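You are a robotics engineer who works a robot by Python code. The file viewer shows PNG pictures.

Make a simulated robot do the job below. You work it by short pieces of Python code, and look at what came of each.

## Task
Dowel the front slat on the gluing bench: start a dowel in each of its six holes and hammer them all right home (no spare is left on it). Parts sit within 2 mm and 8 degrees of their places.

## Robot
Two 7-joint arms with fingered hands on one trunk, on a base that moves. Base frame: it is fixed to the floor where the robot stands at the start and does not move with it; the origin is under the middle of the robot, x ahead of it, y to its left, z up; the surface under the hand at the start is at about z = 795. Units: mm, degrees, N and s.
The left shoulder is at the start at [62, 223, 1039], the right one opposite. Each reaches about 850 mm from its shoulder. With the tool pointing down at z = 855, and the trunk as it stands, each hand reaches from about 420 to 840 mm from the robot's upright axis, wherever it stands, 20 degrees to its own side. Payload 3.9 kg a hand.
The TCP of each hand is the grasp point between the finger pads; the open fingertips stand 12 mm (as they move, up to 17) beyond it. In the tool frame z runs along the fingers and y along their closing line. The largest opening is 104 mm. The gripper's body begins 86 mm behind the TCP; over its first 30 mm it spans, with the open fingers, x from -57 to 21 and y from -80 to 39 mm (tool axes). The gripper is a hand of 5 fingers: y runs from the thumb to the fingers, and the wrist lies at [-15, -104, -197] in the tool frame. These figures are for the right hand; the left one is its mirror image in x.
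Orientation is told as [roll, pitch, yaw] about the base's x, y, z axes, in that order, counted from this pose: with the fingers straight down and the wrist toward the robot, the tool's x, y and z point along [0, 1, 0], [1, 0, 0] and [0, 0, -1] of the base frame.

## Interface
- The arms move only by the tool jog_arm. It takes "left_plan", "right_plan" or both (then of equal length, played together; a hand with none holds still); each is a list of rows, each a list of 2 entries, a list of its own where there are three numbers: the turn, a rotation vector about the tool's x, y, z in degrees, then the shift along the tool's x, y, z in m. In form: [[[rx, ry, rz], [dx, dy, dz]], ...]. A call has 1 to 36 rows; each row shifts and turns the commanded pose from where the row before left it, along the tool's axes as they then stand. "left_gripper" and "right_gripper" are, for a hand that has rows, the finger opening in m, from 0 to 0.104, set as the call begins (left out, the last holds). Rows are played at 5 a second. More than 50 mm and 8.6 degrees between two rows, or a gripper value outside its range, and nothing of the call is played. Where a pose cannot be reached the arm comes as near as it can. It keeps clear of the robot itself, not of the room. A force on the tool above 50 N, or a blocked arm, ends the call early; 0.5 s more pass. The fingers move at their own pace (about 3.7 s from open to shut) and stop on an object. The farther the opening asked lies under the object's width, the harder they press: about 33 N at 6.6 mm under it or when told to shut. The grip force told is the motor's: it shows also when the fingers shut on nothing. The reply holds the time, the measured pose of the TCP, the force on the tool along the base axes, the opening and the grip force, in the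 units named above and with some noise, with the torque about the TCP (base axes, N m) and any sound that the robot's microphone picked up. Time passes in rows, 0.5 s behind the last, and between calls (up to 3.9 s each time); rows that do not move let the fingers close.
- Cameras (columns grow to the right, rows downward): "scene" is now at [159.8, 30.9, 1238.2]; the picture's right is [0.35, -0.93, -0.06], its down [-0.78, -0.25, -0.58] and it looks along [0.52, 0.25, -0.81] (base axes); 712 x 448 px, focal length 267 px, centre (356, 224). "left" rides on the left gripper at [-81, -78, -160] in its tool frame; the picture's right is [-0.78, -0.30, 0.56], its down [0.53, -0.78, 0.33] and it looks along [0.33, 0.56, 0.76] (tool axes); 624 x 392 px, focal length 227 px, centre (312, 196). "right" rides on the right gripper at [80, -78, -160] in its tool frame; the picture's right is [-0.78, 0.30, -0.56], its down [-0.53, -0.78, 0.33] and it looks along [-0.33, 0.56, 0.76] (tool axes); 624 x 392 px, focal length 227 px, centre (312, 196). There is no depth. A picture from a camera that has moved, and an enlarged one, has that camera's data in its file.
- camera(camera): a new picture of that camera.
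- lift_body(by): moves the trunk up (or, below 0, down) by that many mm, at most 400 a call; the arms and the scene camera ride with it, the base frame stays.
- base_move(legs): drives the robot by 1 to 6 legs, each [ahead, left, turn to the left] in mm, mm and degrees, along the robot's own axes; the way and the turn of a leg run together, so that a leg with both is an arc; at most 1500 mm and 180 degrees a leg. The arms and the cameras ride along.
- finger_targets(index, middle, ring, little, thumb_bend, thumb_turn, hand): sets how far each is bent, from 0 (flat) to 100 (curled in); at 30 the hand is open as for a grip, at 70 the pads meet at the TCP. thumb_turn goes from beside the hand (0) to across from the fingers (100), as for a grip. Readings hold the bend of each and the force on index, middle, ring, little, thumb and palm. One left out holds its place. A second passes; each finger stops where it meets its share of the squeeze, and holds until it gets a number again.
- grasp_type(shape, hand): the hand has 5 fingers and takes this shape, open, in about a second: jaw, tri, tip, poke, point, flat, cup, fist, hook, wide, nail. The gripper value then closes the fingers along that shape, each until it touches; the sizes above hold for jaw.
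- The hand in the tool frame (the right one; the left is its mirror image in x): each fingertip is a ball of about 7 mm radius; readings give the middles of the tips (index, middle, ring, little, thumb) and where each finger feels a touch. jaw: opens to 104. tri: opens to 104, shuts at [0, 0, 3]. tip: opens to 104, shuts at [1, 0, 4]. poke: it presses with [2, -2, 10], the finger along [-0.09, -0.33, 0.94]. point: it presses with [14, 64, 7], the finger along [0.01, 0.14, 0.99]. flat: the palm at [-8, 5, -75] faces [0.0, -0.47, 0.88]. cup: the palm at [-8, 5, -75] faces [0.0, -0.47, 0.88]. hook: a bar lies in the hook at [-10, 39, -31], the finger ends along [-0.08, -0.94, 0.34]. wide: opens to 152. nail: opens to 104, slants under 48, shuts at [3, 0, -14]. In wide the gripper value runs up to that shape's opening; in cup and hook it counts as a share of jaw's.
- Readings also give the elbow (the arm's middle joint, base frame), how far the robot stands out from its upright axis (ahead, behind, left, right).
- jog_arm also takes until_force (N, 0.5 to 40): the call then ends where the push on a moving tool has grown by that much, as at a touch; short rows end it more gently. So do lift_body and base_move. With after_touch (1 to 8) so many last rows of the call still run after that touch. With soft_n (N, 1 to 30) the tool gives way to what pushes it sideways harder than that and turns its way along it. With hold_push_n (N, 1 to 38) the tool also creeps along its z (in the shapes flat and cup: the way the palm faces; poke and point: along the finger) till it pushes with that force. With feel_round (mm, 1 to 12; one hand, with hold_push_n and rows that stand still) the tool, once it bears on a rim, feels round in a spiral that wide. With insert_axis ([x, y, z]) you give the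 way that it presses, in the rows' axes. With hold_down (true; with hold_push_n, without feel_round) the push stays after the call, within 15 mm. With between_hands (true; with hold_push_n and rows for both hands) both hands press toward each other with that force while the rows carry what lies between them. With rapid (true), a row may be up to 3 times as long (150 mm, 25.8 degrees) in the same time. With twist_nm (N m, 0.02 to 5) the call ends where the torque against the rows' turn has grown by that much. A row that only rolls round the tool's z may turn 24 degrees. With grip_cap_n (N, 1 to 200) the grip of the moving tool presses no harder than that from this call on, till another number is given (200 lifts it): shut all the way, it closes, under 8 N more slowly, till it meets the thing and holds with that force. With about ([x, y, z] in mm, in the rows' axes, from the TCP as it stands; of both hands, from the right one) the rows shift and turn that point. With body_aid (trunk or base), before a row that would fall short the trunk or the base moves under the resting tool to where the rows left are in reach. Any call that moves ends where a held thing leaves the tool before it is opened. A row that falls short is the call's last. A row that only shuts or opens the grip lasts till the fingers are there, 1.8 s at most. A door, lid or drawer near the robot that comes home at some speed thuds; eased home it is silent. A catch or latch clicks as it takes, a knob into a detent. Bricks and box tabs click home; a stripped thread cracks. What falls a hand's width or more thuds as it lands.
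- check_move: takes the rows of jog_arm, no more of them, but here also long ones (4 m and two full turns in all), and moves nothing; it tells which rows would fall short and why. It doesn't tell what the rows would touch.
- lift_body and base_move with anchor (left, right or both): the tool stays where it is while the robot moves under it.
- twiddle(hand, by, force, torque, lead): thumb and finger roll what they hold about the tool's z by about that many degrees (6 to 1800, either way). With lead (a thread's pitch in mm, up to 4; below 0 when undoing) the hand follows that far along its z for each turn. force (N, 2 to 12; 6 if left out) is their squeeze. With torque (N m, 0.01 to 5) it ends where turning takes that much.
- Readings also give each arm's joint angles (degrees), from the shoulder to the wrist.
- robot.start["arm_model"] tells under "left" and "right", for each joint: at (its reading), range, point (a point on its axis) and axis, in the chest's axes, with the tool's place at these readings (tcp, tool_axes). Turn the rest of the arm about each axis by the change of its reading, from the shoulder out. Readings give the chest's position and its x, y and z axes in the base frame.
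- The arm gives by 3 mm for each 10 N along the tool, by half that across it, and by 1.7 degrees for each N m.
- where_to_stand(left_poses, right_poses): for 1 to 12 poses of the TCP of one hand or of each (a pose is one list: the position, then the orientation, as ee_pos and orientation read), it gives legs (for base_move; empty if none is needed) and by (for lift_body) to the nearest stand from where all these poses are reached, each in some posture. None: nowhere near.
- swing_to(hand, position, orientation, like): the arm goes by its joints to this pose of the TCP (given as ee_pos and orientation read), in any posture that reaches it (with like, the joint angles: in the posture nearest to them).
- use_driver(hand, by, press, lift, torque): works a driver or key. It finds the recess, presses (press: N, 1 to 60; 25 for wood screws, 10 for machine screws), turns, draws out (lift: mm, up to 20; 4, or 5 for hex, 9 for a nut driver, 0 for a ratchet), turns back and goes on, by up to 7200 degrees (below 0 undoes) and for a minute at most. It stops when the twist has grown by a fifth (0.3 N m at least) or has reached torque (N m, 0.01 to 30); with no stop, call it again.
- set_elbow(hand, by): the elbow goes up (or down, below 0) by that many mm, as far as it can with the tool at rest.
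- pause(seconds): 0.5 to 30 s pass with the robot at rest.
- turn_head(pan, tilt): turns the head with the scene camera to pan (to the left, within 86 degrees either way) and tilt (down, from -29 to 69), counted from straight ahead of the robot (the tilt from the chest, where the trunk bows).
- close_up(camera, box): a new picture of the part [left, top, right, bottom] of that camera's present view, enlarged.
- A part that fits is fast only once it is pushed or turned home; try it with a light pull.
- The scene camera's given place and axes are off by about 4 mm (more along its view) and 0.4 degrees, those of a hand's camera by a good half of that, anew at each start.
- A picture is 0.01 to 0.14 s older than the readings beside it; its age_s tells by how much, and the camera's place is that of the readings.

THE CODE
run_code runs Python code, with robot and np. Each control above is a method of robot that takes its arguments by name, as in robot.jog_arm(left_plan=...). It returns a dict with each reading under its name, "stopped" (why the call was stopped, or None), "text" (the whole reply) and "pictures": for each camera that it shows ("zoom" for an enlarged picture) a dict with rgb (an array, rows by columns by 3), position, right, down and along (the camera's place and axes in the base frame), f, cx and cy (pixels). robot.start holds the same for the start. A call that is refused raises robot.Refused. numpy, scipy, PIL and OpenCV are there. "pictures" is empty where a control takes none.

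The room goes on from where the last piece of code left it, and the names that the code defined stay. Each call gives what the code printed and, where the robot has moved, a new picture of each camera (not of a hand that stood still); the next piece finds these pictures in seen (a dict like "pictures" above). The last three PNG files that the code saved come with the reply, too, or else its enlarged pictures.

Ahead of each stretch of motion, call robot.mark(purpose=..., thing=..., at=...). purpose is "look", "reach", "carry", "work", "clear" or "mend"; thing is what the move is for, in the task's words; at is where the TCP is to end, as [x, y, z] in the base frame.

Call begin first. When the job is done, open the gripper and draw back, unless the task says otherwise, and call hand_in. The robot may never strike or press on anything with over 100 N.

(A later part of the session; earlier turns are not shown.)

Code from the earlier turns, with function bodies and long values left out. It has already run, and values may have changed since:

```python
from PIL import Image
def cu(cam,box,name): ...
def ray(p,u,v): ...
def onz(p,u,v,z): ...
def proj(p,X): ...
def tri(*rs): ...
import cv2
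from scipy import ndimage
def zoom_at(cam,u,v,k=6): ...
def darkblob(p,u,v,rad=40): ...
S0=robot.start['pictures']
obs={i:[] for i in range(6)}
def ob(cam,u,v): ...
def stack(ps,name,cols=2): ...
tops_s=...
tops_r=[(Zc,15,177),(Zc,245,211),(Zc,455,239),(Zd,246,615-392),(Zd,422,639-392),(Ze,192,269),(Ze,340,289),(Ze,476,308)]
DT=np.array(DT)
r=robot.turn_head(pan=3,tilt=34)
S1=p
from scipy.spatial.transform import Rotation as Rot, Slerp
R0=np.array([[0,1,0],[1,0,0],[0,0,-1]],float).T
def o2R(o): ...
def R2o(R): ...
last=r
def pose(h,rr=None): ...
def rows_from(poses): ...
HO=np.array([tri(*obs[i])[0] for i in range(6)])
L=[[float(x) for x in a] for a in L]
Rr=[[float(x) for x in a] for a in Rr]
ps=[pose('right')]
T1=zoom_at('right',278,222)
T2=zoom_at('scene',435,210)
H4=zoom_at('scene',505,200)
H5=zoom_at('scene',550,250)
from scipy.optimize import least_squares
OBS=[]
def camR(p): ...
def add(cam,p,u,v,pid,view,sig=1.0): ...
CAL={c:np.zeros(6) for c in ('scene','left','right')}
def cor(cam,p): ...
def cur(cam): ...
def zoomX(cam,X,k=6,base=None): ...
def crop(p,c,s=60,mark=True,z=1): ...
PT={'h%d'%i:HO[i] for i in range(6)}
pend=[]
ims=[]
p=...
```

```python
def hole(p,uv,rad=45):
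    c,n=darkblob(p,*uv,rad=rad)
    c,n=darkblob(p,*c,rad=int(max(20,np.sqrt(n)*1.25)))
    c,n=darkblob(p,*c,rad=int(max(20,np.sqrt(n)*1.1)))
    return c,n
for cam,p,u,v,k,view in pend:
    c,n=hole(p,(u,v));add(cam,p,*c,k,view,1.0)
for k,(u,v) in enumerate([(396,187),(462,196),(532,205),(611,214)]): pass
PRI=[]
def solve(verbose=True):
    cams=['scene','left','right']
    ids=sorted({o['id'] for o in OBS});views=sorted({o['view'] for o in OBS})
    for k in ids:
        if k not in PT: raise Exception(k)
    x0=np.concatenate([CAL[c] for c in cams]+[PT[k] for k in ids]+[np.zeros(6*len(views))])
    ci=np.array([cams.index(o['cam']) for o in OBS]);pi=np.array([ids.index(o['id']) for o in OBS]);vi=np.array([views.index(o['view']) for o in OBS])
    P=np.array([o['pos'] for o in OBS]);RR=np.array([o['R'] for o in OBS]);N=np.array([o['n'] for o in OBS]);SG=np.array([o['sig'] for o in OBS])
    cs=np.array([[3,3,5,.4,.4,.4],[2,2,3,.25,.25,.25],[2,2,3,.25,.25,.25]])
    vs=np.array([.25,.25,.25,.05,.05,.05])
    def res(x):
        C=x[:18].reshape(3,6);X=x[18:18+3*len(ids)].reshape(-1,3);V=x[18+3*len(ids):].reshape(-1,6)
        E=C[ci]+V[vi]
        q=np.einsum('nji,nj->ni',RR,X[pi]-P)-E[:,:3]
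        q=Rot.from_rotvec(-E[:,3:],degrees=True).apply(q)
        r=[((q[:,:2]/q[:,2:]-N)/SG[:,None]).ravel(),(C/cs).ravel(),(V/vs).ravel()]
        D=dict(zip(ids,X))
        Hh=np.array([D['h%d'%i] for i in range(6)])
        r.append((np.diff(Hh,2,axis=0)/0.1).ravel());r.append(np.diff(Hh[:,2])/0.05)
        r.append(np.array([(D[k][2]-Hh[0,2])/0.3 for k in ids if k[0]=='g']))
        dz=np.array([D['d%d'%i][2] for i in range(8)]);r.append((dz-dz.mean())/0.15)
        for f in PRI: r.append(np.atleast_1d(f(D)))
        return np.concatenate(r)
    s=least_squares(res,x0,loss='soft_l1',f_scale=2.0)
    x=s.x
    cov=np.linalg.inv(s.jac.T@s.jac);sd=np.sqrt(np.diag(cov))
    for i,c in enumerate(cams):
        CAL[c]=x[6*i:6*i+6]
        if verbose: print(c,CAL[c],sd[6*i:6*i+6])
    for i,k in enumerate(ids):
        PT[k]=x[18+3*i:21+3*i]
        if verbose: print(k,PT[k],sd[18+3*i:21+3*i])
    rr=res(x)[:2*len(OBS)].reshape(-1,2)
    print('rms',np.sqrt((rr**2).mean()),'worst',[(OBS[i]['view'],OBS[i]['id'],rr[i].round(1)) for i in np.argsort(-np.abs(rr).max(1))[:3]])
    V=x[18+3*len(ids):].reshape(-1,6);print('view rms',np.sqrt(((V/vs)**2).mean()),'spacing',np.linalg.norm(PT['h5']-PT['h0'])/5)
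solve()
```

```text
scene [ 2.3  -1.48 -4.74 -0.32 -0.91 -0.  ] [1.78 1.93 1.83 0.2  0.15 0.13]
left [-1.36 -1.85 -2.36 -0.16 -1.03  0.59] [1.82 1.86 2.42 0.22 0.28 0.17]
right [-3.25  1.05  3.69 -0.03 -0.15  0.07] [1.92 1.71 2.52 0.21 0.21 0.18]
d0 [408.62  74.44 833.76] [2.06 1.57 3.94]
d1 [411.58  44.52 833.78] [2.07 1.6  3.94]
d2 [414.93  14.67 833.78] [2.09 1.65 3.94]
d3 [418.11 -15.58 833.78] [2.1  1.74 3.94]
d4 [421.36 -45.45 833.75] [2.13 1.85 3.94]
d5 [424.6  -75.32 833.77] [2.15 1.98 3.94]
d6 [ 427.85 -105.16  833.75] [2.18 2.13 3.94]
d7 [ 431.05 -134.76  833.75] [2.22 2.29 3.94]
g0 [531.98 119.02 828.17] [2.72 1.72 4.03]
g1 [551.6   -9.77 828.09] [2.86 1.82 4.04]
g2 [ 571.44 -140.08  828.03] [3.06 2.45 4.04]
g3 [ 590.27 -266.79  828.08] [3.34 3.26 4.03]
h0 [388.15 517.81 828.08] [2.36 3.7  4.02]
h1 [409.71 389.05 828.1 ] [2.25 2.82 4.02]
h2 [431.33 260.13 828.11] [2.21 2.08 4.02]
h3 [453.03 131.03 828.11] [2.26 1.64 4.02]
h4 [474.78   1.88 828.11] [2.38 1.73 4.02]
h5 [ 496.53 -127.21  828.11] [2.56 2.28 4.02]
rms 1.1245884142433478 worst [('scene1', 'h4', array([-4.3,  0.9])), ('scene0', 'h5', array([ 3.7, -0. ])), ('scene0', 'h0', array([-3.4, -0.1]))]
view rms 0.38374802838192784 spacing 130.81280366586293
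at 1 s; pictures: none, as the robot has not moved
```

```python
for c in CAL: CAL[c]=np.zeros(8)
def solve(verbose=True,fs=0.01,ks=0.03,show=None):
    cams=['scene','left','right']
    ids=sorted({o['id'] for o in OBS});views=sorted({o['view'] for o in OBS})
    x0=np.concatenate([CAL[c] for c in cams]+[PT[k] for k in ids]+[np.zeros(6*len(views))])
    ci=np.array([cams.index(o['cam']) for o in OBS]);pi=np.array([ids.index(o['id']) for o in OBS]);vi=np.array([views.index(o['view']) for o in OBS])
    P=np.array([o['pos'] for o in OBS]);RR=np.array([o['R'] for o in OBS]);N=np.array([o['n'] for o in OBS]);SG=np.array([o['sig'] for o in OBS])
    cs=np.array([[3,3,5,.4,.4,.4,fs,ks],[2,2,3,.25,.25,.25,fs,ks],[2,2,3,.25,.25,.25,fs,ks]])
    vs=np.array([.25,.25,.25,.05,.05,.05])
    def res(x):
        C=x[:24].reshape(3,8);X=x[24:24+3*len(ids)].reshape(-1,3);V=x[24+3*len(ids):].reshape(-1,6)
        E=C[ci,:6]+V[vi]
        q=np.einsum('nji,nj->ni',RR,X[pi]-P)-E[:,:3]
        q=Rot.from_rotvec(-E[:,3:],degrees=True).apply(q)
        n=q[:,:2]/q[:,2:]
        n=n*(1+C[ci,6:7]+C[ci,7:8]*(n**2).sum(1,keepdims=True))
        r=[((n-N)/SG[:,None]).ravel(),(C/cs).ravel(),(V/vs).ravel()]
        D=dict(zip(ids,X))
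        Hh=np.array([D['h%d'%i] for i in range(6)])
        r.append((np.diff(Hh,2,axis=0)/0.1).ravel());r.append(np.diff(Hh[:,2])/0.05)
        r.append(np.array([(D[k][2]-Hh[0,2])/0.3 for k in ids if k[0]=='g']))
        dz=np.array([D['d%d'%i][2] for i in range(8)]);r.append((dz-dz.mean())/0.15)
        for f in PRI: r.append(np.atleast_1d(f(D)))
        return np.concatenate(r)
    s=least_squares(res,x0,loss='soft_l1',f_scale=2.0,x_scale='jac')
    x=s.x
    cov=np.linalg.inv(s.jac.T@s.jac);sd=np.sqrt(np.diag(cov))
    for i,c in enumerate(cams):
        CAL[c]=x[8*i:8*i+8]
        if verbose: print(c,CAL[c][:6],CAL[c][6:]*100,'sd',sd[8*i:8*i+6],sd[8*i+6:8*i+8]*100)
    for i,k in enumerate(ids):
        PT[k]=x[24+3*i:27+3*i]
        if verbose and (show is None or k in show): print(k,PT[k],sd[24+3*i:27+3*i])
    rr=res(x)[:2*len(OBS)].reshape(-1,2)
    print('cost',s.cost,'rms',np.sqrt((rr**2).mean()),'worst',[(OBS[i]['view'],OBS[i]['id'],rr[i].round(1)) for i in np.argsort(-np.abs(rr).max(1))[:3]])
    V=x[24+3*len(ids):].reshape(-1,6);print('view rms',np.sqrt(((V/vs)**2).mean()),'spacing',np.linalg.norm(PT['h5']-PT['h0'])/5)
solve(fs=1e-4,show=['h0','h5','d0'])
solve(ks=1e-4,show=['h0','h5','d0'])
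solve()
```

```text
scene [-0.34  2.9  -4.05 -0.02 -0.52 -0.03] [-0.   -1.18] sd [1.66 2.1  1.85 0.21 0.15 0.14] [0.01 0.21]
left [-1.15 -1.69 -2.61 -0.18 -0.98  0.55] [-0.    0.16] sd [1.82 1.81 2.44 0.22 0.31 0.17] [0.01 0.31]
right [-1.61  0.41  2.39 -0.1  -0.18 -0.05] [0.   0.57] sd [1.72 1.68 2.48 0.21 0.23 0.17] [0.01 0.36]
d0 [408.92  73.49 830.53] [2.04 1.54 4.01]
h0 [387.46 518.55 825.81] [2.32 3.76 4.03]
h5 [ 496.72 -129.31  825.83] [2.48 2.24 4.03]
cost 41.41083159147054 rms 0.8952967146622924 worst [('scene0', 'h0', array([-5.1,  0.3])), ('scene1', 'h4', array([-3.2,  1. ])), ('scene0', 'h3', array([2.3, 0. ]))]
view rms 0.5281534662554586 spacing 131.40075060356648
scene [ 1.69 -1.95 -2.65 -0.32 -0.89  0.02] [-0.72 -0.  ] sd [1.8  1.97 3.38 0.21 0.15 0.13] [0.63 0.01]
left [-1.76 -1.74 -1.54 -0.12 -0.9   0.66] [-1.05  0.  ] sd [1.89 1.84 2.63 0.22 0.29 0.18] [0.84 0.01]
right [-3.15  1.79  3.13 -0.03 -0.17  0.02] [-0.77  0.  ] sd [1.89 1.85 2.77 0.21 0.22 0.18] [0.76 0.01]
d0 [406.96  74.31 837.14] [2.28 1.57 4.42]
h0 [386.62 515.66 831.62] [2.53 4.08 4.57]
h5 [ 494.14 -126.22  831.65] [2.95 2.34 4.57]
cost 56.61691019224311 rms 1.0959320048375012 worst [('scene1', 'h4', array([-4.3,  0.9])), ('scene1', 'h0', array([-3.6, -0.3])), ('scene0', 'h5', array([ 3.4, -0. ]))]
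view rms 0.3758597106982256 spacing 130.1629561912032
scene [-1.04  2.41  4.74 -0.07 -0.46 -0.06] [-2.04 -1.34] sd [1.69 2.08 4.03 0.21 0.15 0.14] [0.76 0.2 ]
left [-1.64 -1.33 -1.26 -0.16 -0.97  0.58] [-0.99  0.08] sd [1.91 1.75 2.65 0.22 0.31 0.17] [0.85 0.29]
right [-1.5   1.    0.37 -0.11 -0.12 -0.04] [0.25 0.48] sd [1.7  1.76 2.61 0.22 0.22 0.17] [0.79 0.39]
d0 [407.82  73.44 832.  ] [2.33 1.54 4.73]
d1 [410.62  43.41 832.03] [2.31 1.54 4.73]
d2 [413.87  13.42 832.03] [2.31 1.6  4.72]
d3 [416.99 -17.03 832.04] [2.33 1.7  4.72]
d4 [420.2  -47.14 832.02] [2.36 1.83 4.72]
d5 [423.41 -77.31 832.04] [2.39 1.99 4.72]
d6 [ 426.67 -107.51  832.03] [2.44 2.18 4.72]
d7 [ 429.88 -137.54  832.02] [2.48 2.38 4.72]
g0 [531.46 117.72 827.13] [3.09 1.73 4.8 ]
g1 [551.03 -11.58 827.06] [3.23 1.79 4.79]
g2 [ 571.1  -143.11  826.98] [3.46 2.53 4.79]
g3 [ 590.23 -272.49  827.03] [3.73 3.56 4.79]
h0 [386.18 518.55 827.03] [2.5  4.16 4.78]
h1 [408.1  389.07 827.04] [2.43 3.14 4.78]
h2 [430.03 259.52 827.05] [2.44 2.23 4.78]
h3 [451.97 129.85 827.06] [2.52 1.63 4.78]
h4 [473.91   0.14 827.05] [2.67 1.68 4.78]
h5 [ 495.82 -129.54  827.05] [2.88 2.35 4.78]
cost 36.318150491729064 rms 0.7476261880442879 worst [('scene0', 'h0', array([-3.9,  0.4])), ('scene1', 'h4', array([-2.9,  0.9])), ('scene0', 'h3', array([ 1.8, -0. ]))]
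view rms 0.5153130233699683 spacing 131.45959393594154
at 1 s; pictures: none, as the robot has not moved
```

```python
for view in sorted({o['view'] for o in OBS}):
    pts=[]
    for o in OBS:
        if o['view']==view and o['id'][0] in 'hg':
            d=o['R']@np.array([*o['n'],1]);X=o['pos']+d*(833-o['pos'][2])/d[2];pts.append(X);print(view,o['id'],X,o['n'],np.linalg.norm(pts[-1]-pts[-2]).round(2) if len(pts)>1 else '')
print([ (k,v) for k,v in S1.items() if k!='rgb'])
```

```text
left0 h0 [386.39 502.43 833.  ] [0.11 0.73] 
left0 h1 [407.26 379.59 833.  ] [0.41 0.54] 124.59
left0 h2 [428.55 253.78 833.  ] [0.77 0.31] 127.6
left0 h3 [450.25 126.07 833.  ] [1.23 0.01] 129.54
left1 g0 [528.47 114.37 833.  ] [ 1.01 -0.22] 
right0 h4 [475.21  -0.57 833.  ] [-0.8   0.48] 
right0 h5 [ 497.05 -128.88  833.  ] [-0.36  0.56] 130.15
right1 g0 [532.04 117.18 833.  ] [-1.08  0.11] 
right1 g1 [551.82 -11.52 833.  ] [-0.59  0.25] 130.22
right1 g2 [ 571.88 -142.16  833.  ] [-0.23  0.36] 132.17
scene0 h0 [390.6  497.65 833.  ] [-0.58 -0.11] 
scene0 h1 [410.81 375.91 833.  ] [-0.38 -0.09] 123.41
scene0 h2 [431.35 251.32 833.  ] [-0.16 -0.06] 126.27
scene0 h3 [452.34 125.   833.  ] [ 0.08 -0.03] 128.05
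scene0 h4 [473.53  -3.11 833.  ] [ 0.35 -0.  ] 129.85
scene0 h5 [ 494.44 -129.09  833.  ] [0.63 0.03] 127.7
scene1 h0 [391.76 496.62 833.  ] [-1.02  0.28] 
scene1 h1 [412.08 374.87 833.  ] [-0.74  0.25] 123.44
scene1 h2 [432.77 250.16 833.  ] [-0.47  0.23] 126.41
scene1 h3 [453.87 123.68 833.  ] [-0.2  0.2] 128.23
scene1 h4 [475.27  -4.7  833.  ] [0.06 0.17] 130.15
scene1 h5 [ 496.33 -131.07  833.  ] [0.3  0.15] 128.11
scene1 g0 [531.82 111.09 833.  ] [-0.15  0.08] 244.74
scene1 g1 [550.89 -15.71 833.  ] [0.08 0.06] 128.22
scene1 g2 [ 570.18 -144.46  833.  ] [0.31 0.05] 130.19
scene1 g3 [ 589.26 -271.18  833.  ] [0.52 0.03] 128.15
[('position', array([ 175. ,    6.1, 1251.7])), ('right', array([ 0.05, -1.  , -0.01])), ('down', array([-0.7 , -0.03, -0.71])), ('along', array([ 0.71,  0.04, -0.7 ])), ('f', 267.2), ('cx', 356.0), ('cy', 224.0), ('age_s', 0.124)]
at 1 s; pictures: none, as the robot has not moved
```

```python
import inspect
def solve(verbose=True,fs=1e-4,ks=1e-4,show=None):
    cams=['scene','left','right']
    ids=sorted({o['id'] for o in OBS});views=sorted({o['view'] for o in OBS})
    x0=np.concatenate([CAL[c] for c in cams]+[PT[k] for k in ids]+[np.zeros(6*len(views))])
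    ci=np.array([cams.index(o['cam']) for o in OBS]);pi=np.array([ids.index(o['id']) for o in OBS]);vi=np.array([views.index(o['view']) for o in OBS])
    P=np.array([o['pos'] for o in OBS]);RR=np.array([o['R'] for o in OBS]);N=np.array([o['n'] for o in OBS]);SG=np.array([o['sig'] for o in OBS])
    cs=np.array([[3,3,5,.4,.4,.4,fs,ks],[2,2,3,.25,.25,.25,fs,ks],[2,2,3,.25,.25,.25,fs,ks]])
    vs=np.array([.25,.25,.25,.05,.05,.05])
    def res(x):
        C=x[:24].reshape(3,8);X=x[24:24+3*len(ids)].reshape(-1,3);V=x[24+3*len(ids):].reshape(-1,6)
        E=C[ci,:6]+V[vi]
        q=np.einsum('nji,nj->ni',RR,X[pi]-P)-E[:,:3]
        q=Rot.from_rotvec(-E[:,3:],degrees=True).apply(q)
        n=q[:,:2]/q[:,2:]
        n=n*(1+C[ci,6:7]+C[ci,7:8]*(n**2).sum(1,keepdims=True))
        r=[((n-N)/SG[:,None]).ravel(),(C/cs).ravel(),(V/vs).ravel()]
        D=dict(zip(ids,X))
        Hh=np.array([D['h%d'%i] for i in range(6)])
        e=Hh[5,:2]-Hh[0,:2];e/=np.linalg.norm(e)
        r.append(((Hh[1:5,:2]-Hh[0,:2])@np.array([-e[1],e[0]]))/0.3);r.append(np.diff(Hh[:,2])/0.05)
        r.append(np.array([(D[k][2]-Hh[0,2])/0.3 for k in ids if k[0]=='g']))
        dz=np.array([D['d%d'%i][2] for i in range(8)]);r.append((dz-dz.mean())/0.15)
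        for f in PRI: r.append(np.atleast_1d(f(D)))
        return np.concatenate(r)
    s=least_squares(res,x0,loss='soft_l1',f_scale=2.0,x_scale='jac',max_nfev=60)
    x=s.x
    cov=np.linalg.inv(s.jac.T@s.jac);sd=np.sqrt(np.diag(cov))
    for i,c in enumerate(cams):
        CAL[c]=x[8*i:8*i+8]
        if verbose: print(c,CAL[c][:6],CAL[c][6:]*100,'sd',sd[8*i:8*i+6],sd[8*i+6:8*i+8]*100)
    for i,k in enumerate(ids):
        PT[k]=x[24+3*i:27+3*i]
        if verbose and (show is None or k in show): print(k,PT[k],sd[24+3*i:27+3*i])
    rr=res(x)[:2*len(OBS)].reshape(-1,2)
    print('cost',s.cost,'rms',np.sqrt((rr**2).mean()),'worst',[(OBS[i]['view'],OBS[i]['id'],rr[i].round(1)) for i in np.argsort(-np.abs(rr).max(1))[:3]])
    V=x[24+3*len(ids):].reshape(-1,6);print('view rms',np.sqrt(((V/vs)**2).mean()),'spacing',np.linalg.norm(PT['d7']-PT['d0'])/7)
solve(fs=.01,ks=.03,show=['h0','h5','d0'])
solve()
```

```text
scene [-1.77 -0.61 -2.98 -0.13 -0.06 -0.15] [-0.48 -0.15] sd [1.73 1.93 3.53 0.19 0.17 0.12] [0.65 0.25]
left [-0.83 -0.45  0.76  0.09 -0.09 -0.03] [0.02 0.11] sd [1.78 1.55 2.59 0.21 0.22 0.16] [0.78 0.36]
right [-0.03  1.82  1.23 -0.11  0.01 -0.06] [0.3  0.11] sd [1.59 1.76 2.66 0.21 0.21 0.17] [0.78 0.37]
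d0 [408.52  70.4  836.68] [2.16 1.5  4.39]
h0 [388.27 504.3  831.58] [2.37 3.9  4.43]
h5 [ 496.18 -130.83  831.58] [2.65 2.28 4.43]
cost 2.8634874194844757 rms 0.15021366689033464 worst [('scene0', 'd4', array([ 0.6, -0.1])), ('scene0', 'd0', array([ 0.2, -0.4])), ('right0', 'd4', array([-0.4, -0.1]))]
view rms 0.13529196941358682 spacing 30.0556099534019
scene [-1.75 -1.04 -5.66 -0.13 -0.07 -0.15] [-0. -0.] sd [1.62 1.68 1.64 0.18 0.16 0.12] [0.01 0.01]
left [-0.73 -0.47  0.74  0.1  -0.07 -0.05] [0. 0.] sd [1.75 1.54 2.2  0.2  0.2  0.16] [0.01 0.01]
right [-0.08  1.88  1.81 -0.11  0.01 -0.07] [0. 0.] sd [1.57 1.73 2.24 0.2  0.2  0.17] [0.01 0.01]
d0 [408.22  70.41 837.97] [1.84 1.47 3.48]
d1 [411.14  40.64 837.99] [1.84 1.48 3.48]
d2 [414.45  10.92 837.99] [1.85 1.52 3.48]
d3 [417.61 -19.22 837.99] [1.86 1.59 3.48]
d4 [420.82 -49.02 837.97] [1.88 1.69 3.48]
d5 [424.03 -78.86 837.99] [1.9  1.81 3.48]
d6 [ 427.25 -108.71  837.98] [1.93 1.94 3.48]
d7 [ 430.42 -138.37  837.97] [1.96 2.08 3.48]
g0 [530.64 114.41 832.82] [2.39 1.61 3.55]
g1 [550.3  -13.62 832.87] [2.52 1.68 3.57]
g2 [ 570.25 -143.63  832.86] [2.7  2.23 3.57]
g3 [ 589.93 -271.59  832.87] [2.96 2.98 3.56]
h0 [388.2  503.15 832.87] [2.1  3.52 3.55]
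h1 [409.07 380.31 832.87] [2.01 2.64 3.55]
h2 [430.37 254.5  832.87] [1.97 1.92 3.55]
h3 [452.07 126.79 832.87] [2.   1.54 3.55]
h4 [474.05  -2.72 832.87] [2.1  1.58 3.55]
h5 [ 495.72 -130.36  832.87] [2.26 2.08 3.55]
cost 3.3080092555822818 rms 0.14848190960628074 worst [('scene0', 'd4', array([ 0.5, -0.1])), ('scene0', 'd5', array([-0.3,  0.2])), ('right0', 'd4', array([-0.3, -0.1]))]
view rms 0.14842148174748562 spacing 29.994767657658738
at 1 s; pictures: none, as the robot has not moved
```

```python
from scipy.interpolate import CubicSpline
CMD={h:pose(h) for h in ('left','right')}
def brief(r,h,extra=()):
    ks=['ee_pos','orientation','ft_force','moment','gripper_width','finger_force','finger forces','fingertips','joint angles']
    print('t',r['time_s'],'stopped:',r['stopped'])
    print(' | '.join('%s %s'%(k,r.get(h+'_'+k)) for k in ks))
    known=set(robot.start.keys())
    for k,v in r.items():
        if k not in known: print('  +',k,':',v)
def path(h,way,vmax=40,amax=7.0,nmin=2,start=None,blend=25):
    """way: list of (pos,R); rounded corners, eased speed; gives poses"""
    p0,Ra=start or CMD[h]
    P=[np.array(p0,float)]+[np.array(w[0],float) for w in way];Rs=[Ra]+[w[1] for w in way]
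    seg=[max(np.linalg.norm(P[i+1]-P[i]),np.degrees(Rot.from_matrix(Rs[i].T@Rs[i+1]).magnitude())*vmax/amax,1e-6) for i in range(len(way))]
    s=np.concatenate([[0],np.cumsum(seg)]);Ltot=s[-1]
    n=max(nmin,int(np.ceil(Ltot/vmax+1.2)))
    w=np.ones(n)
    if n>=3: w[0]=.5;w[-1]=.4
    t=np.concatenate([[0],np.cumsum(w)])/w.sum()*Ltot;t[-1]=Ltot
    P=np.array(P)
    lin=lambda x:np.array([np.interp(x,s,P[:,k]) for k in range(3)])
    sl=Slerp(s,Rot.from_matrix(Rs))
    out=[]
    for x in t:
        q=lin(x)
        for i in range(1,len(way)):
            b=min(blend,seg[i-1]/2,seg[i]/2)
            if abs(x-s[i])<b:
                u=(x-s[i]+b)/(2*b);q=(1-u)**2*lin(s[i]-b)+2*u*(1-u)*P[i]+u*u*lin(s[i]+b)
        out.append((q,sl(min(x,Ltot)).as_matrix()))
    return out
def go(h,way,grip=None,vmax=40,amax=7.0,nmin=2,blend=25,quiet=False,**kw):
    global last
    ps=path(h,way,vmax,amax,nmin,blend=blend)
    a={h+'_plan':rows_from(ps)}
    if grip is not None: a[h+'_gripper']=grip/1000
    last=robot.jog_arm(**a,**kw)
    CMD[h]=ps[-1] if not last['stopped'] else pose(h)
    if not quiet or last['stopped']: brief(last,h)
    return last
RD=o2R([0,0,0])
robot.mark(purpose='reach',thing='dowel in the rack',at=[408,68,833])
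last=robot.grasp_type(shape='tri',hand='left');brief(last,'left')
go('left',[([408.2,68,868],RD)],grip=26);
```

```text
t 2.1 stopped: None
ee_pos [480.4, 363.2, 1041.4] | orientation [-0.1, 0.1, 0.0] | ft_force [-0.8, 0.6, -0.3] | moment [-0.03, 0.02, 0.03] | gripper_width 101.8 | finger_force 0.0 | finger forces [0.1, 0.0, 0.0, 0.0, 0.0, 0.0] | fingertips [[-9.4, 58.1, 3.8], [8.7, 59.5, 3.9], [24.7, -7.3, -51.9], [37.0, -8.4, -56.9], [-0.1, -58.6, 3.0]] | joint angles [79.5, 55.9, -17.7, 108.4, 66.6, -115.3, 27.9]
t 5.4 stopped: None
ee_pos [408.0, 67.3, 866.8] | orientation [-0.1, 0.1, 0.0] | ft_force [-0.2, 0.1, -0.4] | moment [0.02, 0.03, 0.0] | gripper_width 27.4 | finger_force 0.1 | finger forces [0.0, 0.0, 0.0, 0.1, 0.0, 0.0] | fingertips [[-8.4, 20.7, 4.7], [7.6, 20.4, 3.7], [25.0, -6.8, -55.1], [37.2, -8.7, -61.2], [-0.2, -21.3, 3.4]] | joint angles [99.2, 31.9, -82.6, 135.1, 57.1, -102.4, 97.4]
  + left joints allow a turn about the tool's z of : [260.0, -120.0]
at 5 s; pictures: scene, left
```

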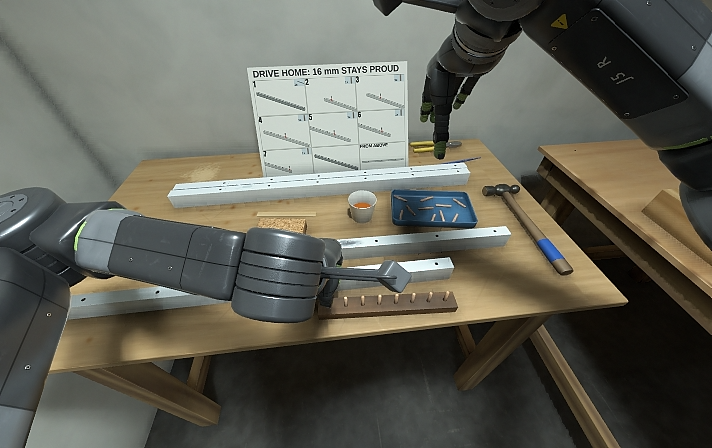

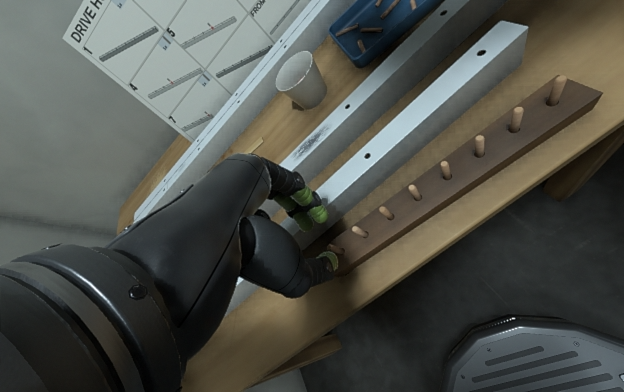

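```python
def grid(p,c,s=50,z=3,pts=()):
    u,v=int(round(c[0])),int(round(c[1]))
    im=np.pad(p['rgb'],((400,400),(400,400),(0,0)))[v-s+400:v+s+400,u-s+400:u+s+400].copy()
    im=cv2.resize(im,None,fx=z,fy=z,interpolation=cv2.INTER_CUBIC)
    for q in pts:
        q=np.atleast_2d(q)
        xy=((q-[u-s,v-s])*z-.5)
        if len(q)==1: cv2.drawMarker(im,tuple(np.round(xy[0]).astype(int)),(255,0,0),cv2.MARKER_CROSS,8,1)
        else: cv2.polylines(im,[np.round(xy*16).astype(np.int32)],False,(0,255,255),1,cv2.LINE_AA,4)
    cv2.putText(im,'%d,%d'%(u-s,v-s),(2,12),cv2.FONT_HERSHEY_SIMPLEX,.4,(255,255,0),1)
    return im
def circ(X,r,ax=(0,0,1)):
    ax=np.array(ax,float);ax/=np.linalg.norm(ax)
    a=np.cross(ax,[1,0,0] if abs(ax[0])<.9 else [0,1,0]);a/=np.linalg.norm(a);b=np.cross(ax,a)
    t=np.linspace(0,2*np.pi,41)[:,None]
    return np.array(X)+r*(np.cos(t)*a+np.sin(t)*b)
def see_holes(cam,ids,view,b=None,name='a.png'):
    b=b or cur(cam);ims=[]
    for k in ids:
        p=zoomX(cam,PT[k],base=b)
        if p is None: continue
        uv=proj(cor(cam,p),PT[k]);c,n=hole(p,uv,70)
        print(cam,k,uv,c,n,onz(cor(cam,p),*c,PT[k][2])-PT[k]);add(cam,p,*c,k,view,0.7);ims.append(grid(p,c,60,2,[c,proj(cor(cam,p),circ(PT[k],4.6))]))
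    stack(ims,name,4)
b=cur('left')
see_holes('left',['h4','h5','g1','g2'],2,b)
solve(show=['h0','h4','d0'])
ZD={};ims=[]
for i in range(8):
    p=zoomX('left',PT['d%d'%i],base=b);ZD[i]=p
    uv=proj(cor('left',p),PT['d%d'%i]);print(i,uv)
    ims.append(grid(p,uv,50,3,[uv]))
stack(ims,'b.png',4)
pf=zoomX('left',pose('left')[0],k=4,base=b)
pp,RR=pose('left')
im=pf['rgb'].copy()
for t in last['left_fingertips']:
    X=pp+RR@np.array(t);uv=proj(cor('left',pf),X);cv2.circle(im,tuple(uv.astype(int)),int(7*pf['f']/np.linalg.norm(X-pf['position'])),(255,0,0),1)
stack([im],'c.png',1)
```

```text
Traceback (most recent call last):
  File "code15", line 27, in <module>
    see_holes('left',['h4','h5','g1','g2'],2,b)
    ~~~~~~~~~^^^^^^^^^^^^^^^^^^^^^^^^^^^^^^^^^^
  File "code15", line 21, in see_holes
    p=zoomX(cam,PT[k],base=b)
  File "code9", line 22, in zoomX
    u,v=proj(cor(cam,base),X)
             ~~~^^^^^^^^^^
  File "code9", line 16, in cor
    R2=R@Rot.from_rotvec(c[3:],degrees=True).as_matrix()
         ~~~~~~~~~~~~~~~^^^^^^^^^^^^^^^^^^^^
ValueError: Expected `rot_vec` to have shape (3,) or (N, 3), got (5,)
at 5 s; pictures: none, as the robot has not moved
```

```python
def cor(cam,p):
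    q=dict(p);R=camR(p);c=CAL[cam]
    q['position']=np.array(p['position'],float)+R@c[:3]
    R2=R@Rot.from_rotvec(c[3:6],degrees=True).as_matrix()
    q['right'],q['down'],q['along']=R2.T
    return q
see_holes('left',['h4','h5','g1','g2'],2,b)
solve(show=['h0','h4','d0'])
ZD={};ims=[]
for i in range(8):
    p=zoomX('left',PT['d%d'%i],base=b);ZD[i]=p
    uv=proj(cor('left',p),PT['d%d'%i]);print(i,uv)
    ims.append(grid(p,uv,50,3,[uv]))
stack(ims,'b.png',4)
pf=zoomX('left',pose('left')[0],k=4,base=b)
pp,RR=pose('left')
im=pf['rgb'].copy()
for t in last['left_fingertips']:
    X=pp+RR@np.array(t);uv=proj(cor('left',pf),X);cv2.circle(im,tuple(uv.astype(int)),int(7*pf['f']/np.linalg.norm(X-pf['position'])),(255,0,0),1)
stack([im],'c.png',1)
print([ZD[i]['position'] for i in range(8)])
```

```text
left h4 [310.62 196.29] [303.49 195.79] 990 [0.95 0.93 0.  ]
left h5 [312.42 195.93] [303.14 192.84] 1589 [1.55 0.24 0.  ]
left g1 [310.99 197.72] [303.63 197.55] 633 [1.41 1.09 0.  ]
left g2 [313.65  79.73] [304.01  78.17] 954 [2.   0.44 0.  ]
scene [-2.17 -1.23 -5.81 -0.12 -0.09 -0.2 ] [-0. -0.] sd [1.42 1.57 1.61 0.17 0.13 0.09] [0.01 0.01]
left [-0.14 -0.36  0.08  0.05 -0.13 -0.02] [-0.  0.] sd [1.49 1.25 1.61 0.16 0.14 0.08] [0.01 0.01]
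right [-0.5   1.79  1.05 -0.09 -0.04 -0.13] [0. 0.] sd [1.49 1.64 1.79 0.18 0.19 0.16] [0.01 0.01]
d0 [407.59  70.8  839.22] [1.5  1.39 1.83]
h0 [387.24 502.43 834.13] [1.8  1.84 1.79]
h4 [473.35  -2.1  834.14] [1.51 1.39 1.79]
cost 4.510416341335801 rms 0.17579578791172887 worst [('scene0', 'd4', array([ 0.6, -0.1])), ('scene1', 'g0', array([-0.5,  0.3])), ('left1', 'g0', array([ 0. , -0.4]))]
view rms 0.21509763299057152 spacing 29.930748409042774
0 [312.26 195.08]
1 [313.57 195.27]
2 [314.21 196.38]
3 [314.08 195.58]
4 [309.72 196.17]
5 [311.97 195.12]
6 [311.31 196.8 ]
7 [309.55 194.15]
[array([ 330.4,  -14. , 1027. ]), array([ 330.4,  -14. , 1027. ]), array([ 330.4,  -14. , 1027. ]), array([ 330.4,  -14. , 1027. ]), array([ 330.4,  -14. , 1027. ]), array([ 330.4,  -14. , 1027. ]), array([ 330.4,  -14. , 1027. ]), array([ 330.4,  -14. , 1027. ])]
at 5 s; pictures: a.png, b.png, c.png
```

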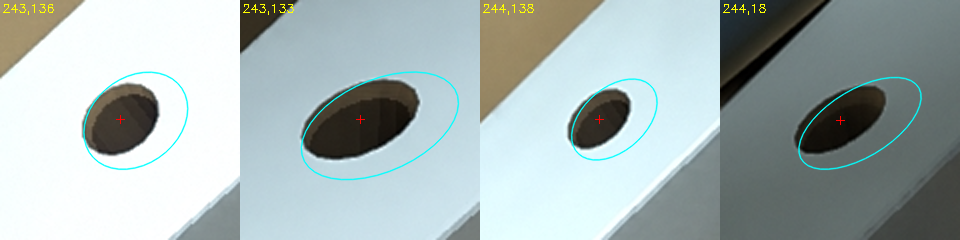

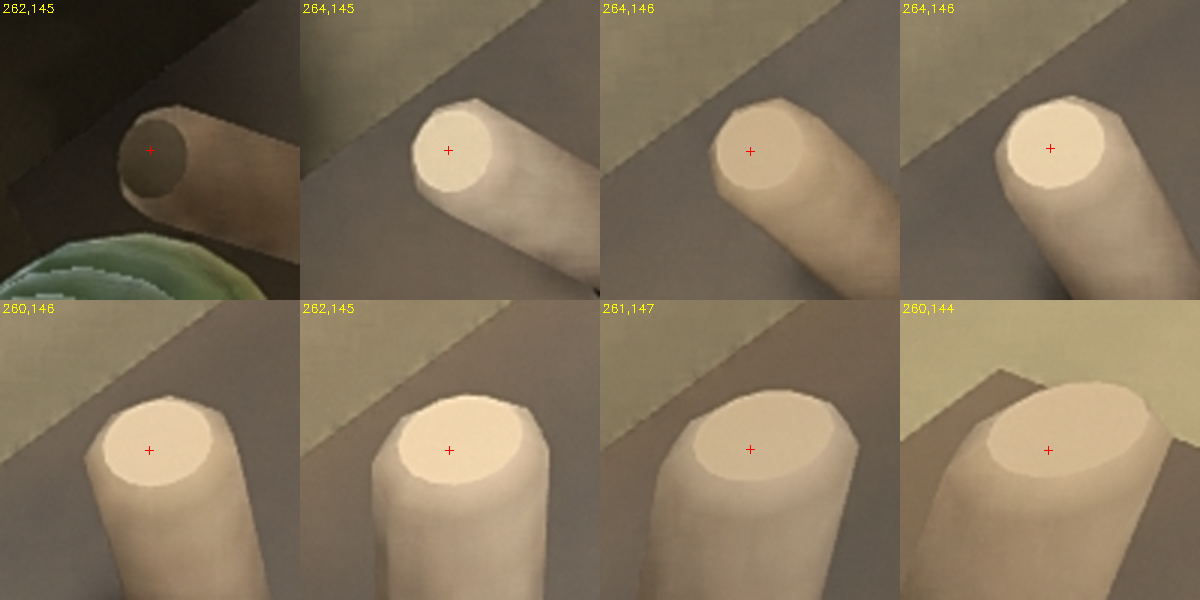

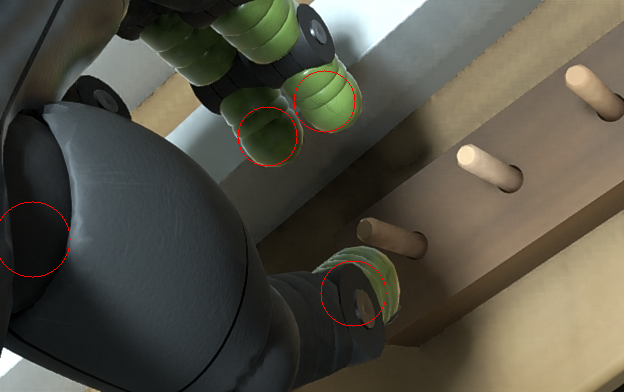

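```python
dd=[((152.5,158.5),(262,145)),((153,150),(264,145)),((159,147.5),(264,146)),((156,143.5),(264,146)),((157,143.5),(260,146)),((160.5,139.5),(262,145)),((164,135.5),(261,147)),((167.5,129.5),(260,144))]
for i,(a,o) in enumerate(dd):
    uv=(np.array(a)+.5)/3+o;add('left',ZD[i],*uv,'d%d'%i,2,0.7)
solve()
ims=[]
for k in (0,1,4):
    X=pp+RR@np.array(last['left_fingertips'][k]);p=zoomX('left',X,base=b);pc=cor('left',p)
    ims.append(grid(p,proj(pc,X),90,2,[proj(pc,X),proj(pc,circ(X,7,X-pc['position']))]))
stack(ims,'a.png',3)
p=zoomX('scene',[408,68,850]);pc=cor('scene',p)
pts=[proj(pc,PT['d0']),proj(pc,PT['d1'])]
for k in (0,1,4):
    X=pp+RR@np.array(last['left_fingertips'][k]);pts.append(proj(pc,circ(X,7,X-pc['position'])))
stack([grid(p,proj(pc,[408,68,850]),150,2,pts)],'b.png',1)
```

```text
scene [-2.62 -1.02 -5.98 -0.14 -0.03 -0.18] [0. 0.] sd [1.39 1.52 1.6  0.16 0.12 0.09] [0.01 0.01]
left [-0.21  0.28  0.42  0.14 -0.05 -0.  ] [-0.  0.] sd [1.46 1.18 1.58 0.15 0.13 0.08] [0.01 0.01]
right [-0.02  1.85  1.08 -0.13 -0.12 -0.17] [ 0. -0.] sd [1.43 1.64 1.79 0.18 0.19 0.16] [0.01 0.01]
d0 [406.86  70.69 839.26] [1.47 1.38 1.79]
d1 [409.99  40.83 839.34] [1.46 1.36 1.79]
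d2 [413.32  11.09 839.32] [1.45 1.35 1.79]
d3 [416.58 -18.83 839.33] [1.44 1.35 1.79]
d4 [419.8  -48.57 839.29] [1.43 1.35 1.79]
d5 [423.05 -78.41 839.31] [1.43 1.37 1.79]
d6 [ 426.3  -108.24  839.3 ] [1.43 1.39 1.79]
d7 [ 429.53 -138.    839.32] [1.43 1.43 1.79]
g0 [529.17 114.79 833.97] [1.63 1.5  1.79]
g1 [549.03 -12.98 833.97] [1.65 1.45 1.79]
g2 [ 569.15 -142.67  833.92] [1.7  1.56 1.8 ]
g3 [ 588.77 -270.49  833.96] [1.87 1.85 1.81]
h0 [387.18 502.14 833.96] [1.81 1.77 1.78]
h1 [408.03 379.76 833.97] [1.69 1.57 1.78]
h2 [429.28 254.36 833.97] [1.59 1.46 1.78]
h3 [450.92 127.04 833.97] [1.52 1.43 1.78]
h4 [472.94  -2.19 833.98] [1.49 1.38 1.78]
h5 [ 494.73 -129.55  833.98] [1.5  1.45 1.78]
cost 8.508187966164645 rms 0.2843333930222864 worst [('scene0', 'd7', array([ 1. , -0.2])), ('right0', 'h5', array([-0.8, -0.2])), ('right0', 'd0', array([-0.7,  0.4]))]
view rms 0.27433118532156053 spacing 29.987584310925463
at 5 s; pictures: a.png, b.png
```

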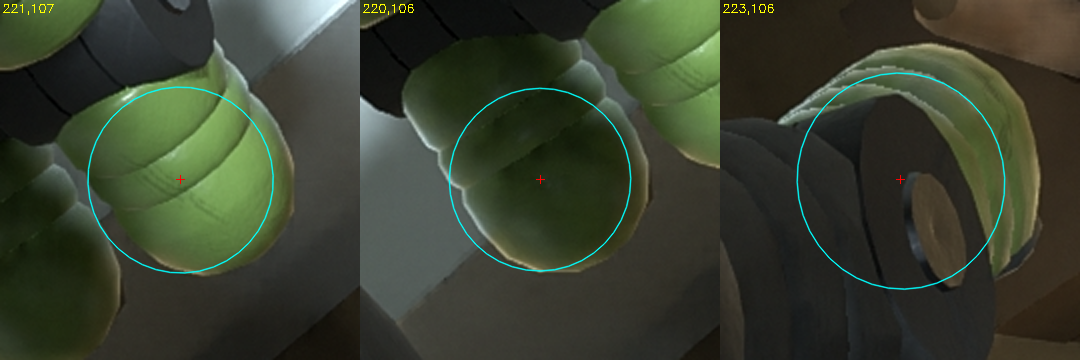

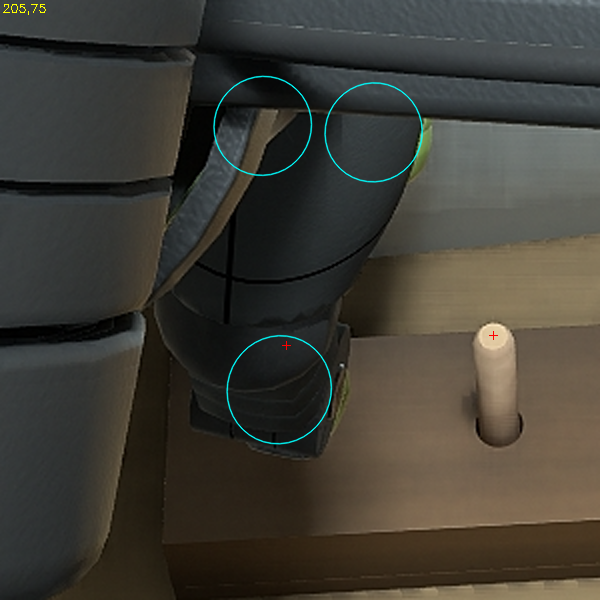

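```python
def sync(h,rot=False):
    p,R=pose(h);CMD[h]=(p,R if rot else CMD[h][1])
sync('left')
robot.mark(purpose='reach',thing='dowel in the rack',at=[405.4,71.5,834.5])
go('left',[([405.4,71.5,856],RD),([405.4,71.5,834.5],RD)],grip=14,vmax=14,blend=5)
def handview(h,name='a.png',extra=()):
    b=cur(h);pp,RR=pose(h)
    p=zoomX(h,pp+RR@np.array([0,0,12]),base=b);pc=cor(h,p)
    im=p['rgb'].copy();im=cv2.resize(im,None,fx=2,fy=2,interpolation=cv2.INTER_CUBIC)
    for X in extra: cv2.drawMarker(im,tuple((proj(pc,X)*2).astype(int)),(255,0,0),cv2.MARKER_CROSS,10,1)
    stack([im],name,1);return p
pp,RR=pose('left')
p=handview('left',extra=[PT['d0'],PT['d0']-[0,0,28]])
```

```text
t 6.6 stopped: None
ee_pos [406.1, 71.9, 835.2] | orientation [-0.1, 0.1, 0.0] | ft_force [0.1, 0.6, 0.5] | moment [0.04, 0.03, 0.01] | gripper_width 12.5 | finger_force 0.1 | finger forces [0.0, 0.0, 0.0, 0.0, 0.0, 0.0] | fingertips [[-8.8, 10.3, 2.8], [8.9, 11.0, 3.4], [25.8, -7.1, -56.3], [36.0, -7.9, -63.3], [0.1, -9.4, 2.7]] | joint angles [95.4, 33.1, -86.0, 136.2, 51.2, -100.8, 98.0]
  + left joints allow a turn about the tool's z of : [260.0, -70.0]
at 7 s; pictures: scene, left, a.png
```

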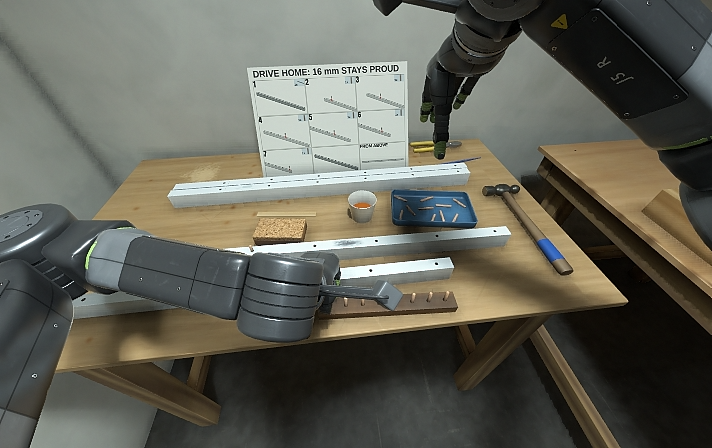

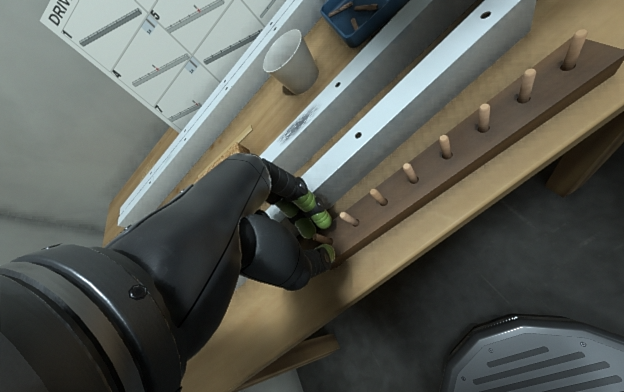

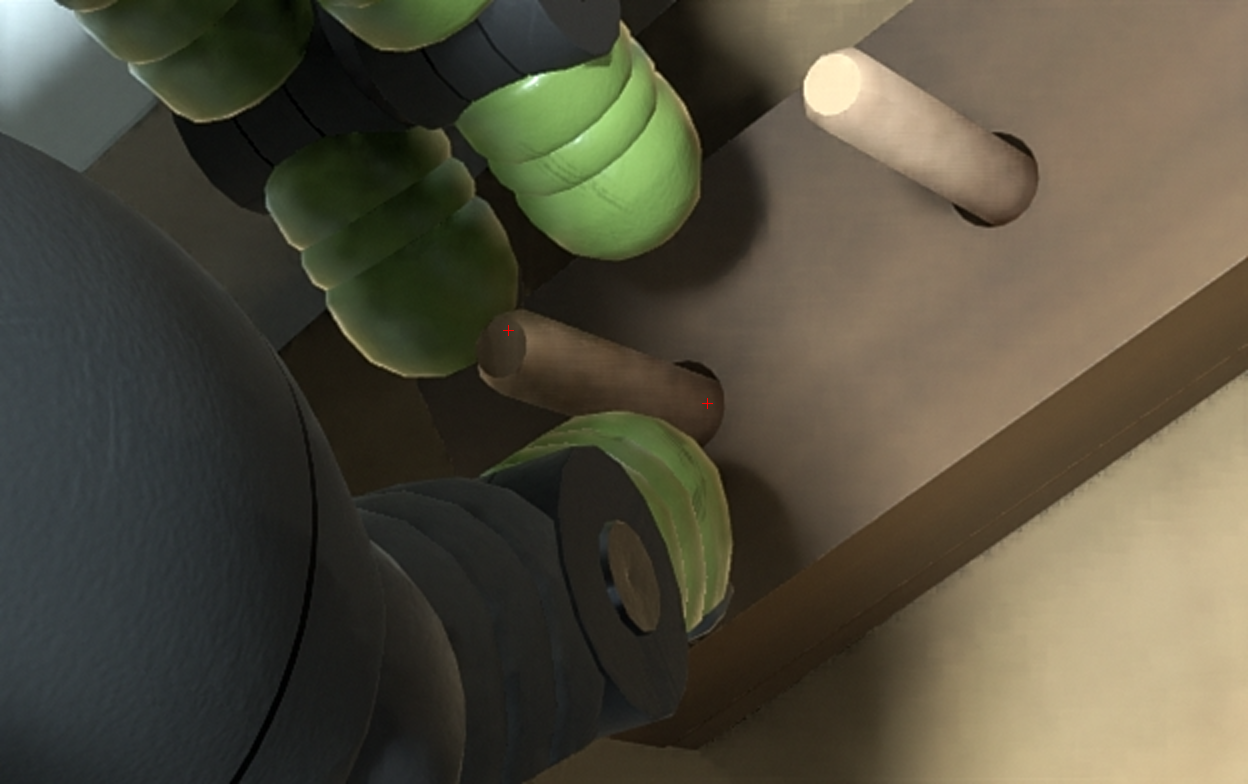

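```python
rr=robot.camera(camera='left');print(rr['text']);b=rr['pictures']['left'];print(b['position'],b['along'])
pc=cor('left',p)
print(proj(pc,PT['d1'])*2,onz(pc,832/2,84/2,839.3)-PT['d1'],onz(pc,502/2,346/2,839.3)-PT['d0'])
see_holes('left',['h4','h5','g1'],3,b)
ims=[]
for k in (0,1,4):
    X=pp+RR@np.array(last['left_fingertips'][k]);q=zoomX('left',X,base=b);pc=cor('left',q)
    ims.append(grid(q,proj(pc,X),90,2,[proj(pc,X),proj(pc,circ(X,7,X-pc['position']))]))
stack(ims,'b.png',3)
```

```text
taken
[328.5  -7.3 995.2] [ 0.55  0.33 -0.76]
[847.62  71.76] [-0.16  1.33 -0.04] [-0.77  0.84  0.04]
left h4 [314.2  196.67] [308.38 207.24] 1192 [-1.04  1.52  0.  ]
left h5 [312.3   70.15] [299.23  90.84] 1945 [-1.53  2.65  0.  ]
left g1 [314.43 195.42] [311.85 206.33] 684 [-1.95  1.42  0.  ]
at 7 s; pictures: a.png, b.png
```

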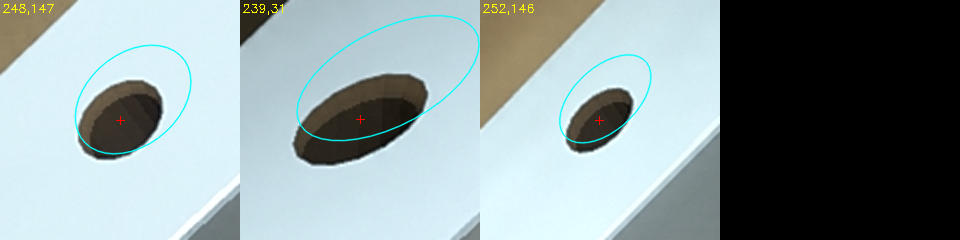

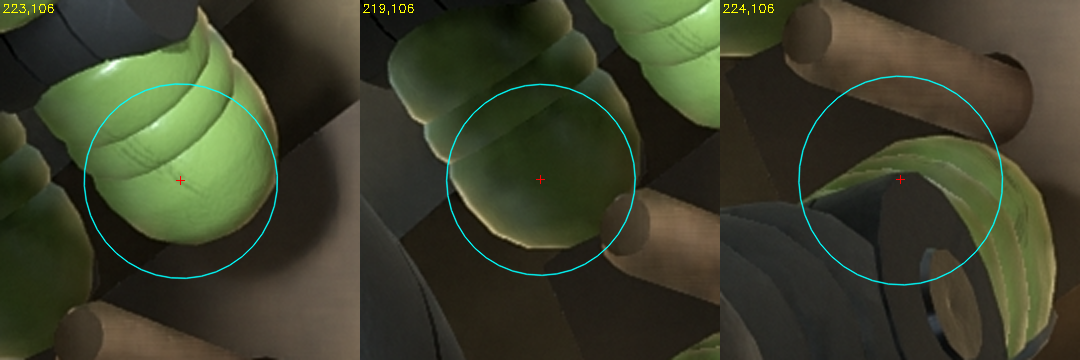

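```python
def rest(h,t=0.5):
    global last
    last=robot.pause(seconds=t);brief(last,h)
print(last['text'])
rest('left');b2=cur('left')
for q,rd in ((S0['left'],robot.start),(ZD[0],None),(b,None),(b2,last)):
    print(q['position'],np.round(camR(q),4).tolist())
    print(Rot.from_matrix(camR(q)@camR(S0['left']).T).as_rotvec(degrees=True))
print(last['robot x, y, heading'],last['chest position'],last['chest axes'])
```

```text
time_s: 6.6
left_ee_pos: [406.1, 71.9, 835.2]
left_orientation: [-0.1, 0.1, 0.0]
left_ft_force: [0.1, 0.6, 0.5]
left_moment: [0.04, 0.03, 0.01]
left_gripper_width: 12.5
left_finger_force: 0.1
left_shape: tri
left_bend: [68.0, 68.0, 96.0, 97.0, 66.0, 100.0]
left_finger forces: [0.0, 0.0, 0.0, 0.0, 0.0, 0.0]
left_fingertips: [[-8.8, 10.3, 2.8], [8.9, 11.0, 3.4], [25.8, -7.1, -56.3], [36.0, -7.9, -63.3], [0.1, -9.4, 2.7]]
left_joint angles: [95.4, 33.1, -86.0, 136.2, 51.2, -100.8, 98.0]
left_elbow: [346.5, 383.4, 1017.2]
right_ee_pos: [567.4, -88.3, 1065.5]
right_orientation: [-0.1, 0.1, -0.1]
right_ft_force: [0.1, -0.2, 1.2]
right_moment: [0.0, 0.01, 0.04]
right_gripper_width: 103.6
right_finger_force: 0.1
right_shape: jaw
right_bend: [30.0, 30.0, 30.0, 30.0, 30.0, 97.0]
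right_finger forces: [0.0, 0.1, 0.0, 0.0, 0.0, 0.0]
right_fingertips: [[5.9, 57.7, 3.1], [-10.9, 58.8, 3.7], [-27.9, 59.8, 0.2], [-43.2, 56.8, -19.8], [0.0, -59.0, 1.5]]
right_joint angles: [112.5, 24.5, -64.5, 89.9, -113.4, 103.4, -122.6]
right_elbow: [356.5, -344.4, 1111.2]
left joints allow a turn about the tool's z of: [260.0, -70.0]
trunk travel left (down, up): [-165.0, 226.0]
robot x, y, heading: [-0.7, 0.4, 0.3]
stands out: [645.0, 427.0, 448.0, 419.0]
chest position: [25.7, -1.1, 1046.3]
chest axes: [[0.9827, 0.0, -0.185], [0.0, 1.0, -0.0001], [0.185, 0.0001, 0.9827]]
head pan, tilt: [2.9, 33.9]
t 7.6 stopped: None
ee_pos [406.2, 72.0, 835.2] | orientation [-0.1, 0.1, 0.0] | ft_force [0.3, -0.4, 0.2] | moment [-0.03, 0.01, -0.02] | gripper_width 14.0 | finger_force 0.0 | finger forces [0.0, 0.0, 0.1, 0.1, 0.0, 0.0] | fingertips [[-9.1, 13.4, 4.1], [8.9, 14.2, 3.5], [25.8, -7.1, -56.3], [37.2, -7.9, -62.5], [-1.1, -15.4, 2.5]] | joint angles [95.4, 33.2, -86.0, 136.2, 51.2, -100.8, 98.0]
  + left_mean force : [-0.46, -0.64, -0.42]
  + right_mean force : [0.14, 0.26, 0.01]
[ 403.4  282.8 1201.1] [[-0.298, -0.7768, 0.5549], [-0.7765, 0.5354, 0.3324], [-0.5552, -0.3318, -0.7626]]
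[ 0. -0.  0.]
[ 330.4  -14.  1027. ] [[-0.2954, -0.7788, 0.5534], [-0.7777, 0.5325, 0.3341], [-0.5549, -0.3317, -0.7629]]
[-0.02  0.02  0.2 ]
[328.5  -7.3 995.2] [[-0.2992, -0.7774, 0.5531], [-0.7766, 0.5353, 0.3322], [-0.5544, -0.3303, -0.7639]]
[-0.01  0.12 -0.  ]
[328.6  -7.3 995.3] [[-0.299, -0.7774, 0.5532], [-0.7767, 0.5352, 0.3322], [-0.5545, -0.3304, -0.7638]]
[-0.01  0.11  0.01]
[-0.7, 0.4, 0.3] [25.7, -1.1, 1046.3] [[0.9827, 0.0, -0.185], [0.0, 1.0, -0.0001], [0.185, 0.0001, 0.9827]]
at 8 s; pictures: scene
```

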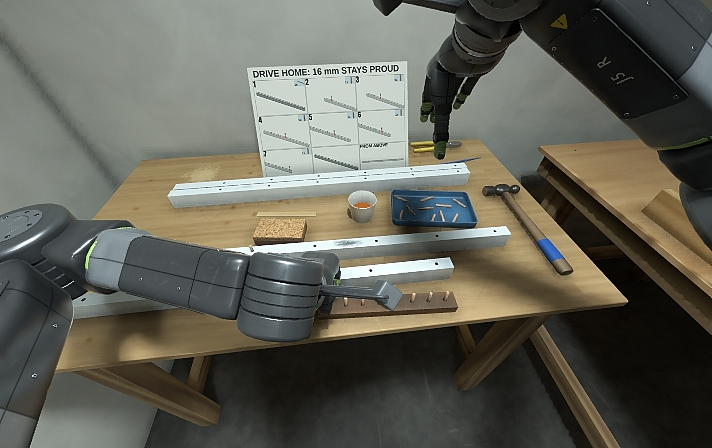

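```python
def topface(p,uv,rad=45):
    im=p['rgb'].astype(np.float32)
    u0,v0=int(uv[0]),int(uv[1]);l,t=max(u0-rad,0),max(v0-rad,0)
    s=cv2.GaussianBlur(im[t:v0+rad,l:u0+rad],(0,0),0.7)
    c0=s[v0-t-2:v0-t+3,u0-l-2:u0-l+3].reshape(-1,3).mean(0)
    m=np.abs(s-c0).max(2)<6
    m=ndimage.binary_opening(m,iterations=3)
    lab,n=ndimage.label(m);k=lab[v0-t,u0-l]
    ys,xs=np.nonzero(ndimage.binary_fill_holes(lab==k))
    return np.array([xs.mean()+l+.5,ys.mean()+t+.5]),len(xs)
ims=[];v3=[]
for i in range(0,8):
    q=zoomX('left',PT['d%d'%i],base=b2);uv=proj(cor('left',q),PT['d%d'%i]+[-.6,1.4,0])
    c,n=topface(q,uv);ims.append(grid(q,c,50,2,[c]));v3.append((q,c))
    print(i,c,n,onz(cor('left',q),*c,839.3)-PT['d%d'%i])
stack(ims,'a.png',4)
```

```text
0 [302.32 203.05] 193 [-0.43  1.33  0.04]
1 [303.68 202.46] 561 [-0.33  1.28 -0.04]
2 [301.43 203.42] 732 [-0.51  1.39 -0.02]
3 [298.2  208.64] 790 [-0.54  1.8  -0.03]
4 [297.75 210.39] 956 [-0.59  2.01  0.01]
5 [291.88 214.97] 1147 [-0.73  2.31 -0.01]
6 [290.51 218.46] 1348 [-0.84  2.6   0.  ]
7 [370.39 195.42] 1643 [-0.89  2.78 -0.02]
at 8 s; pictures: a.png
```

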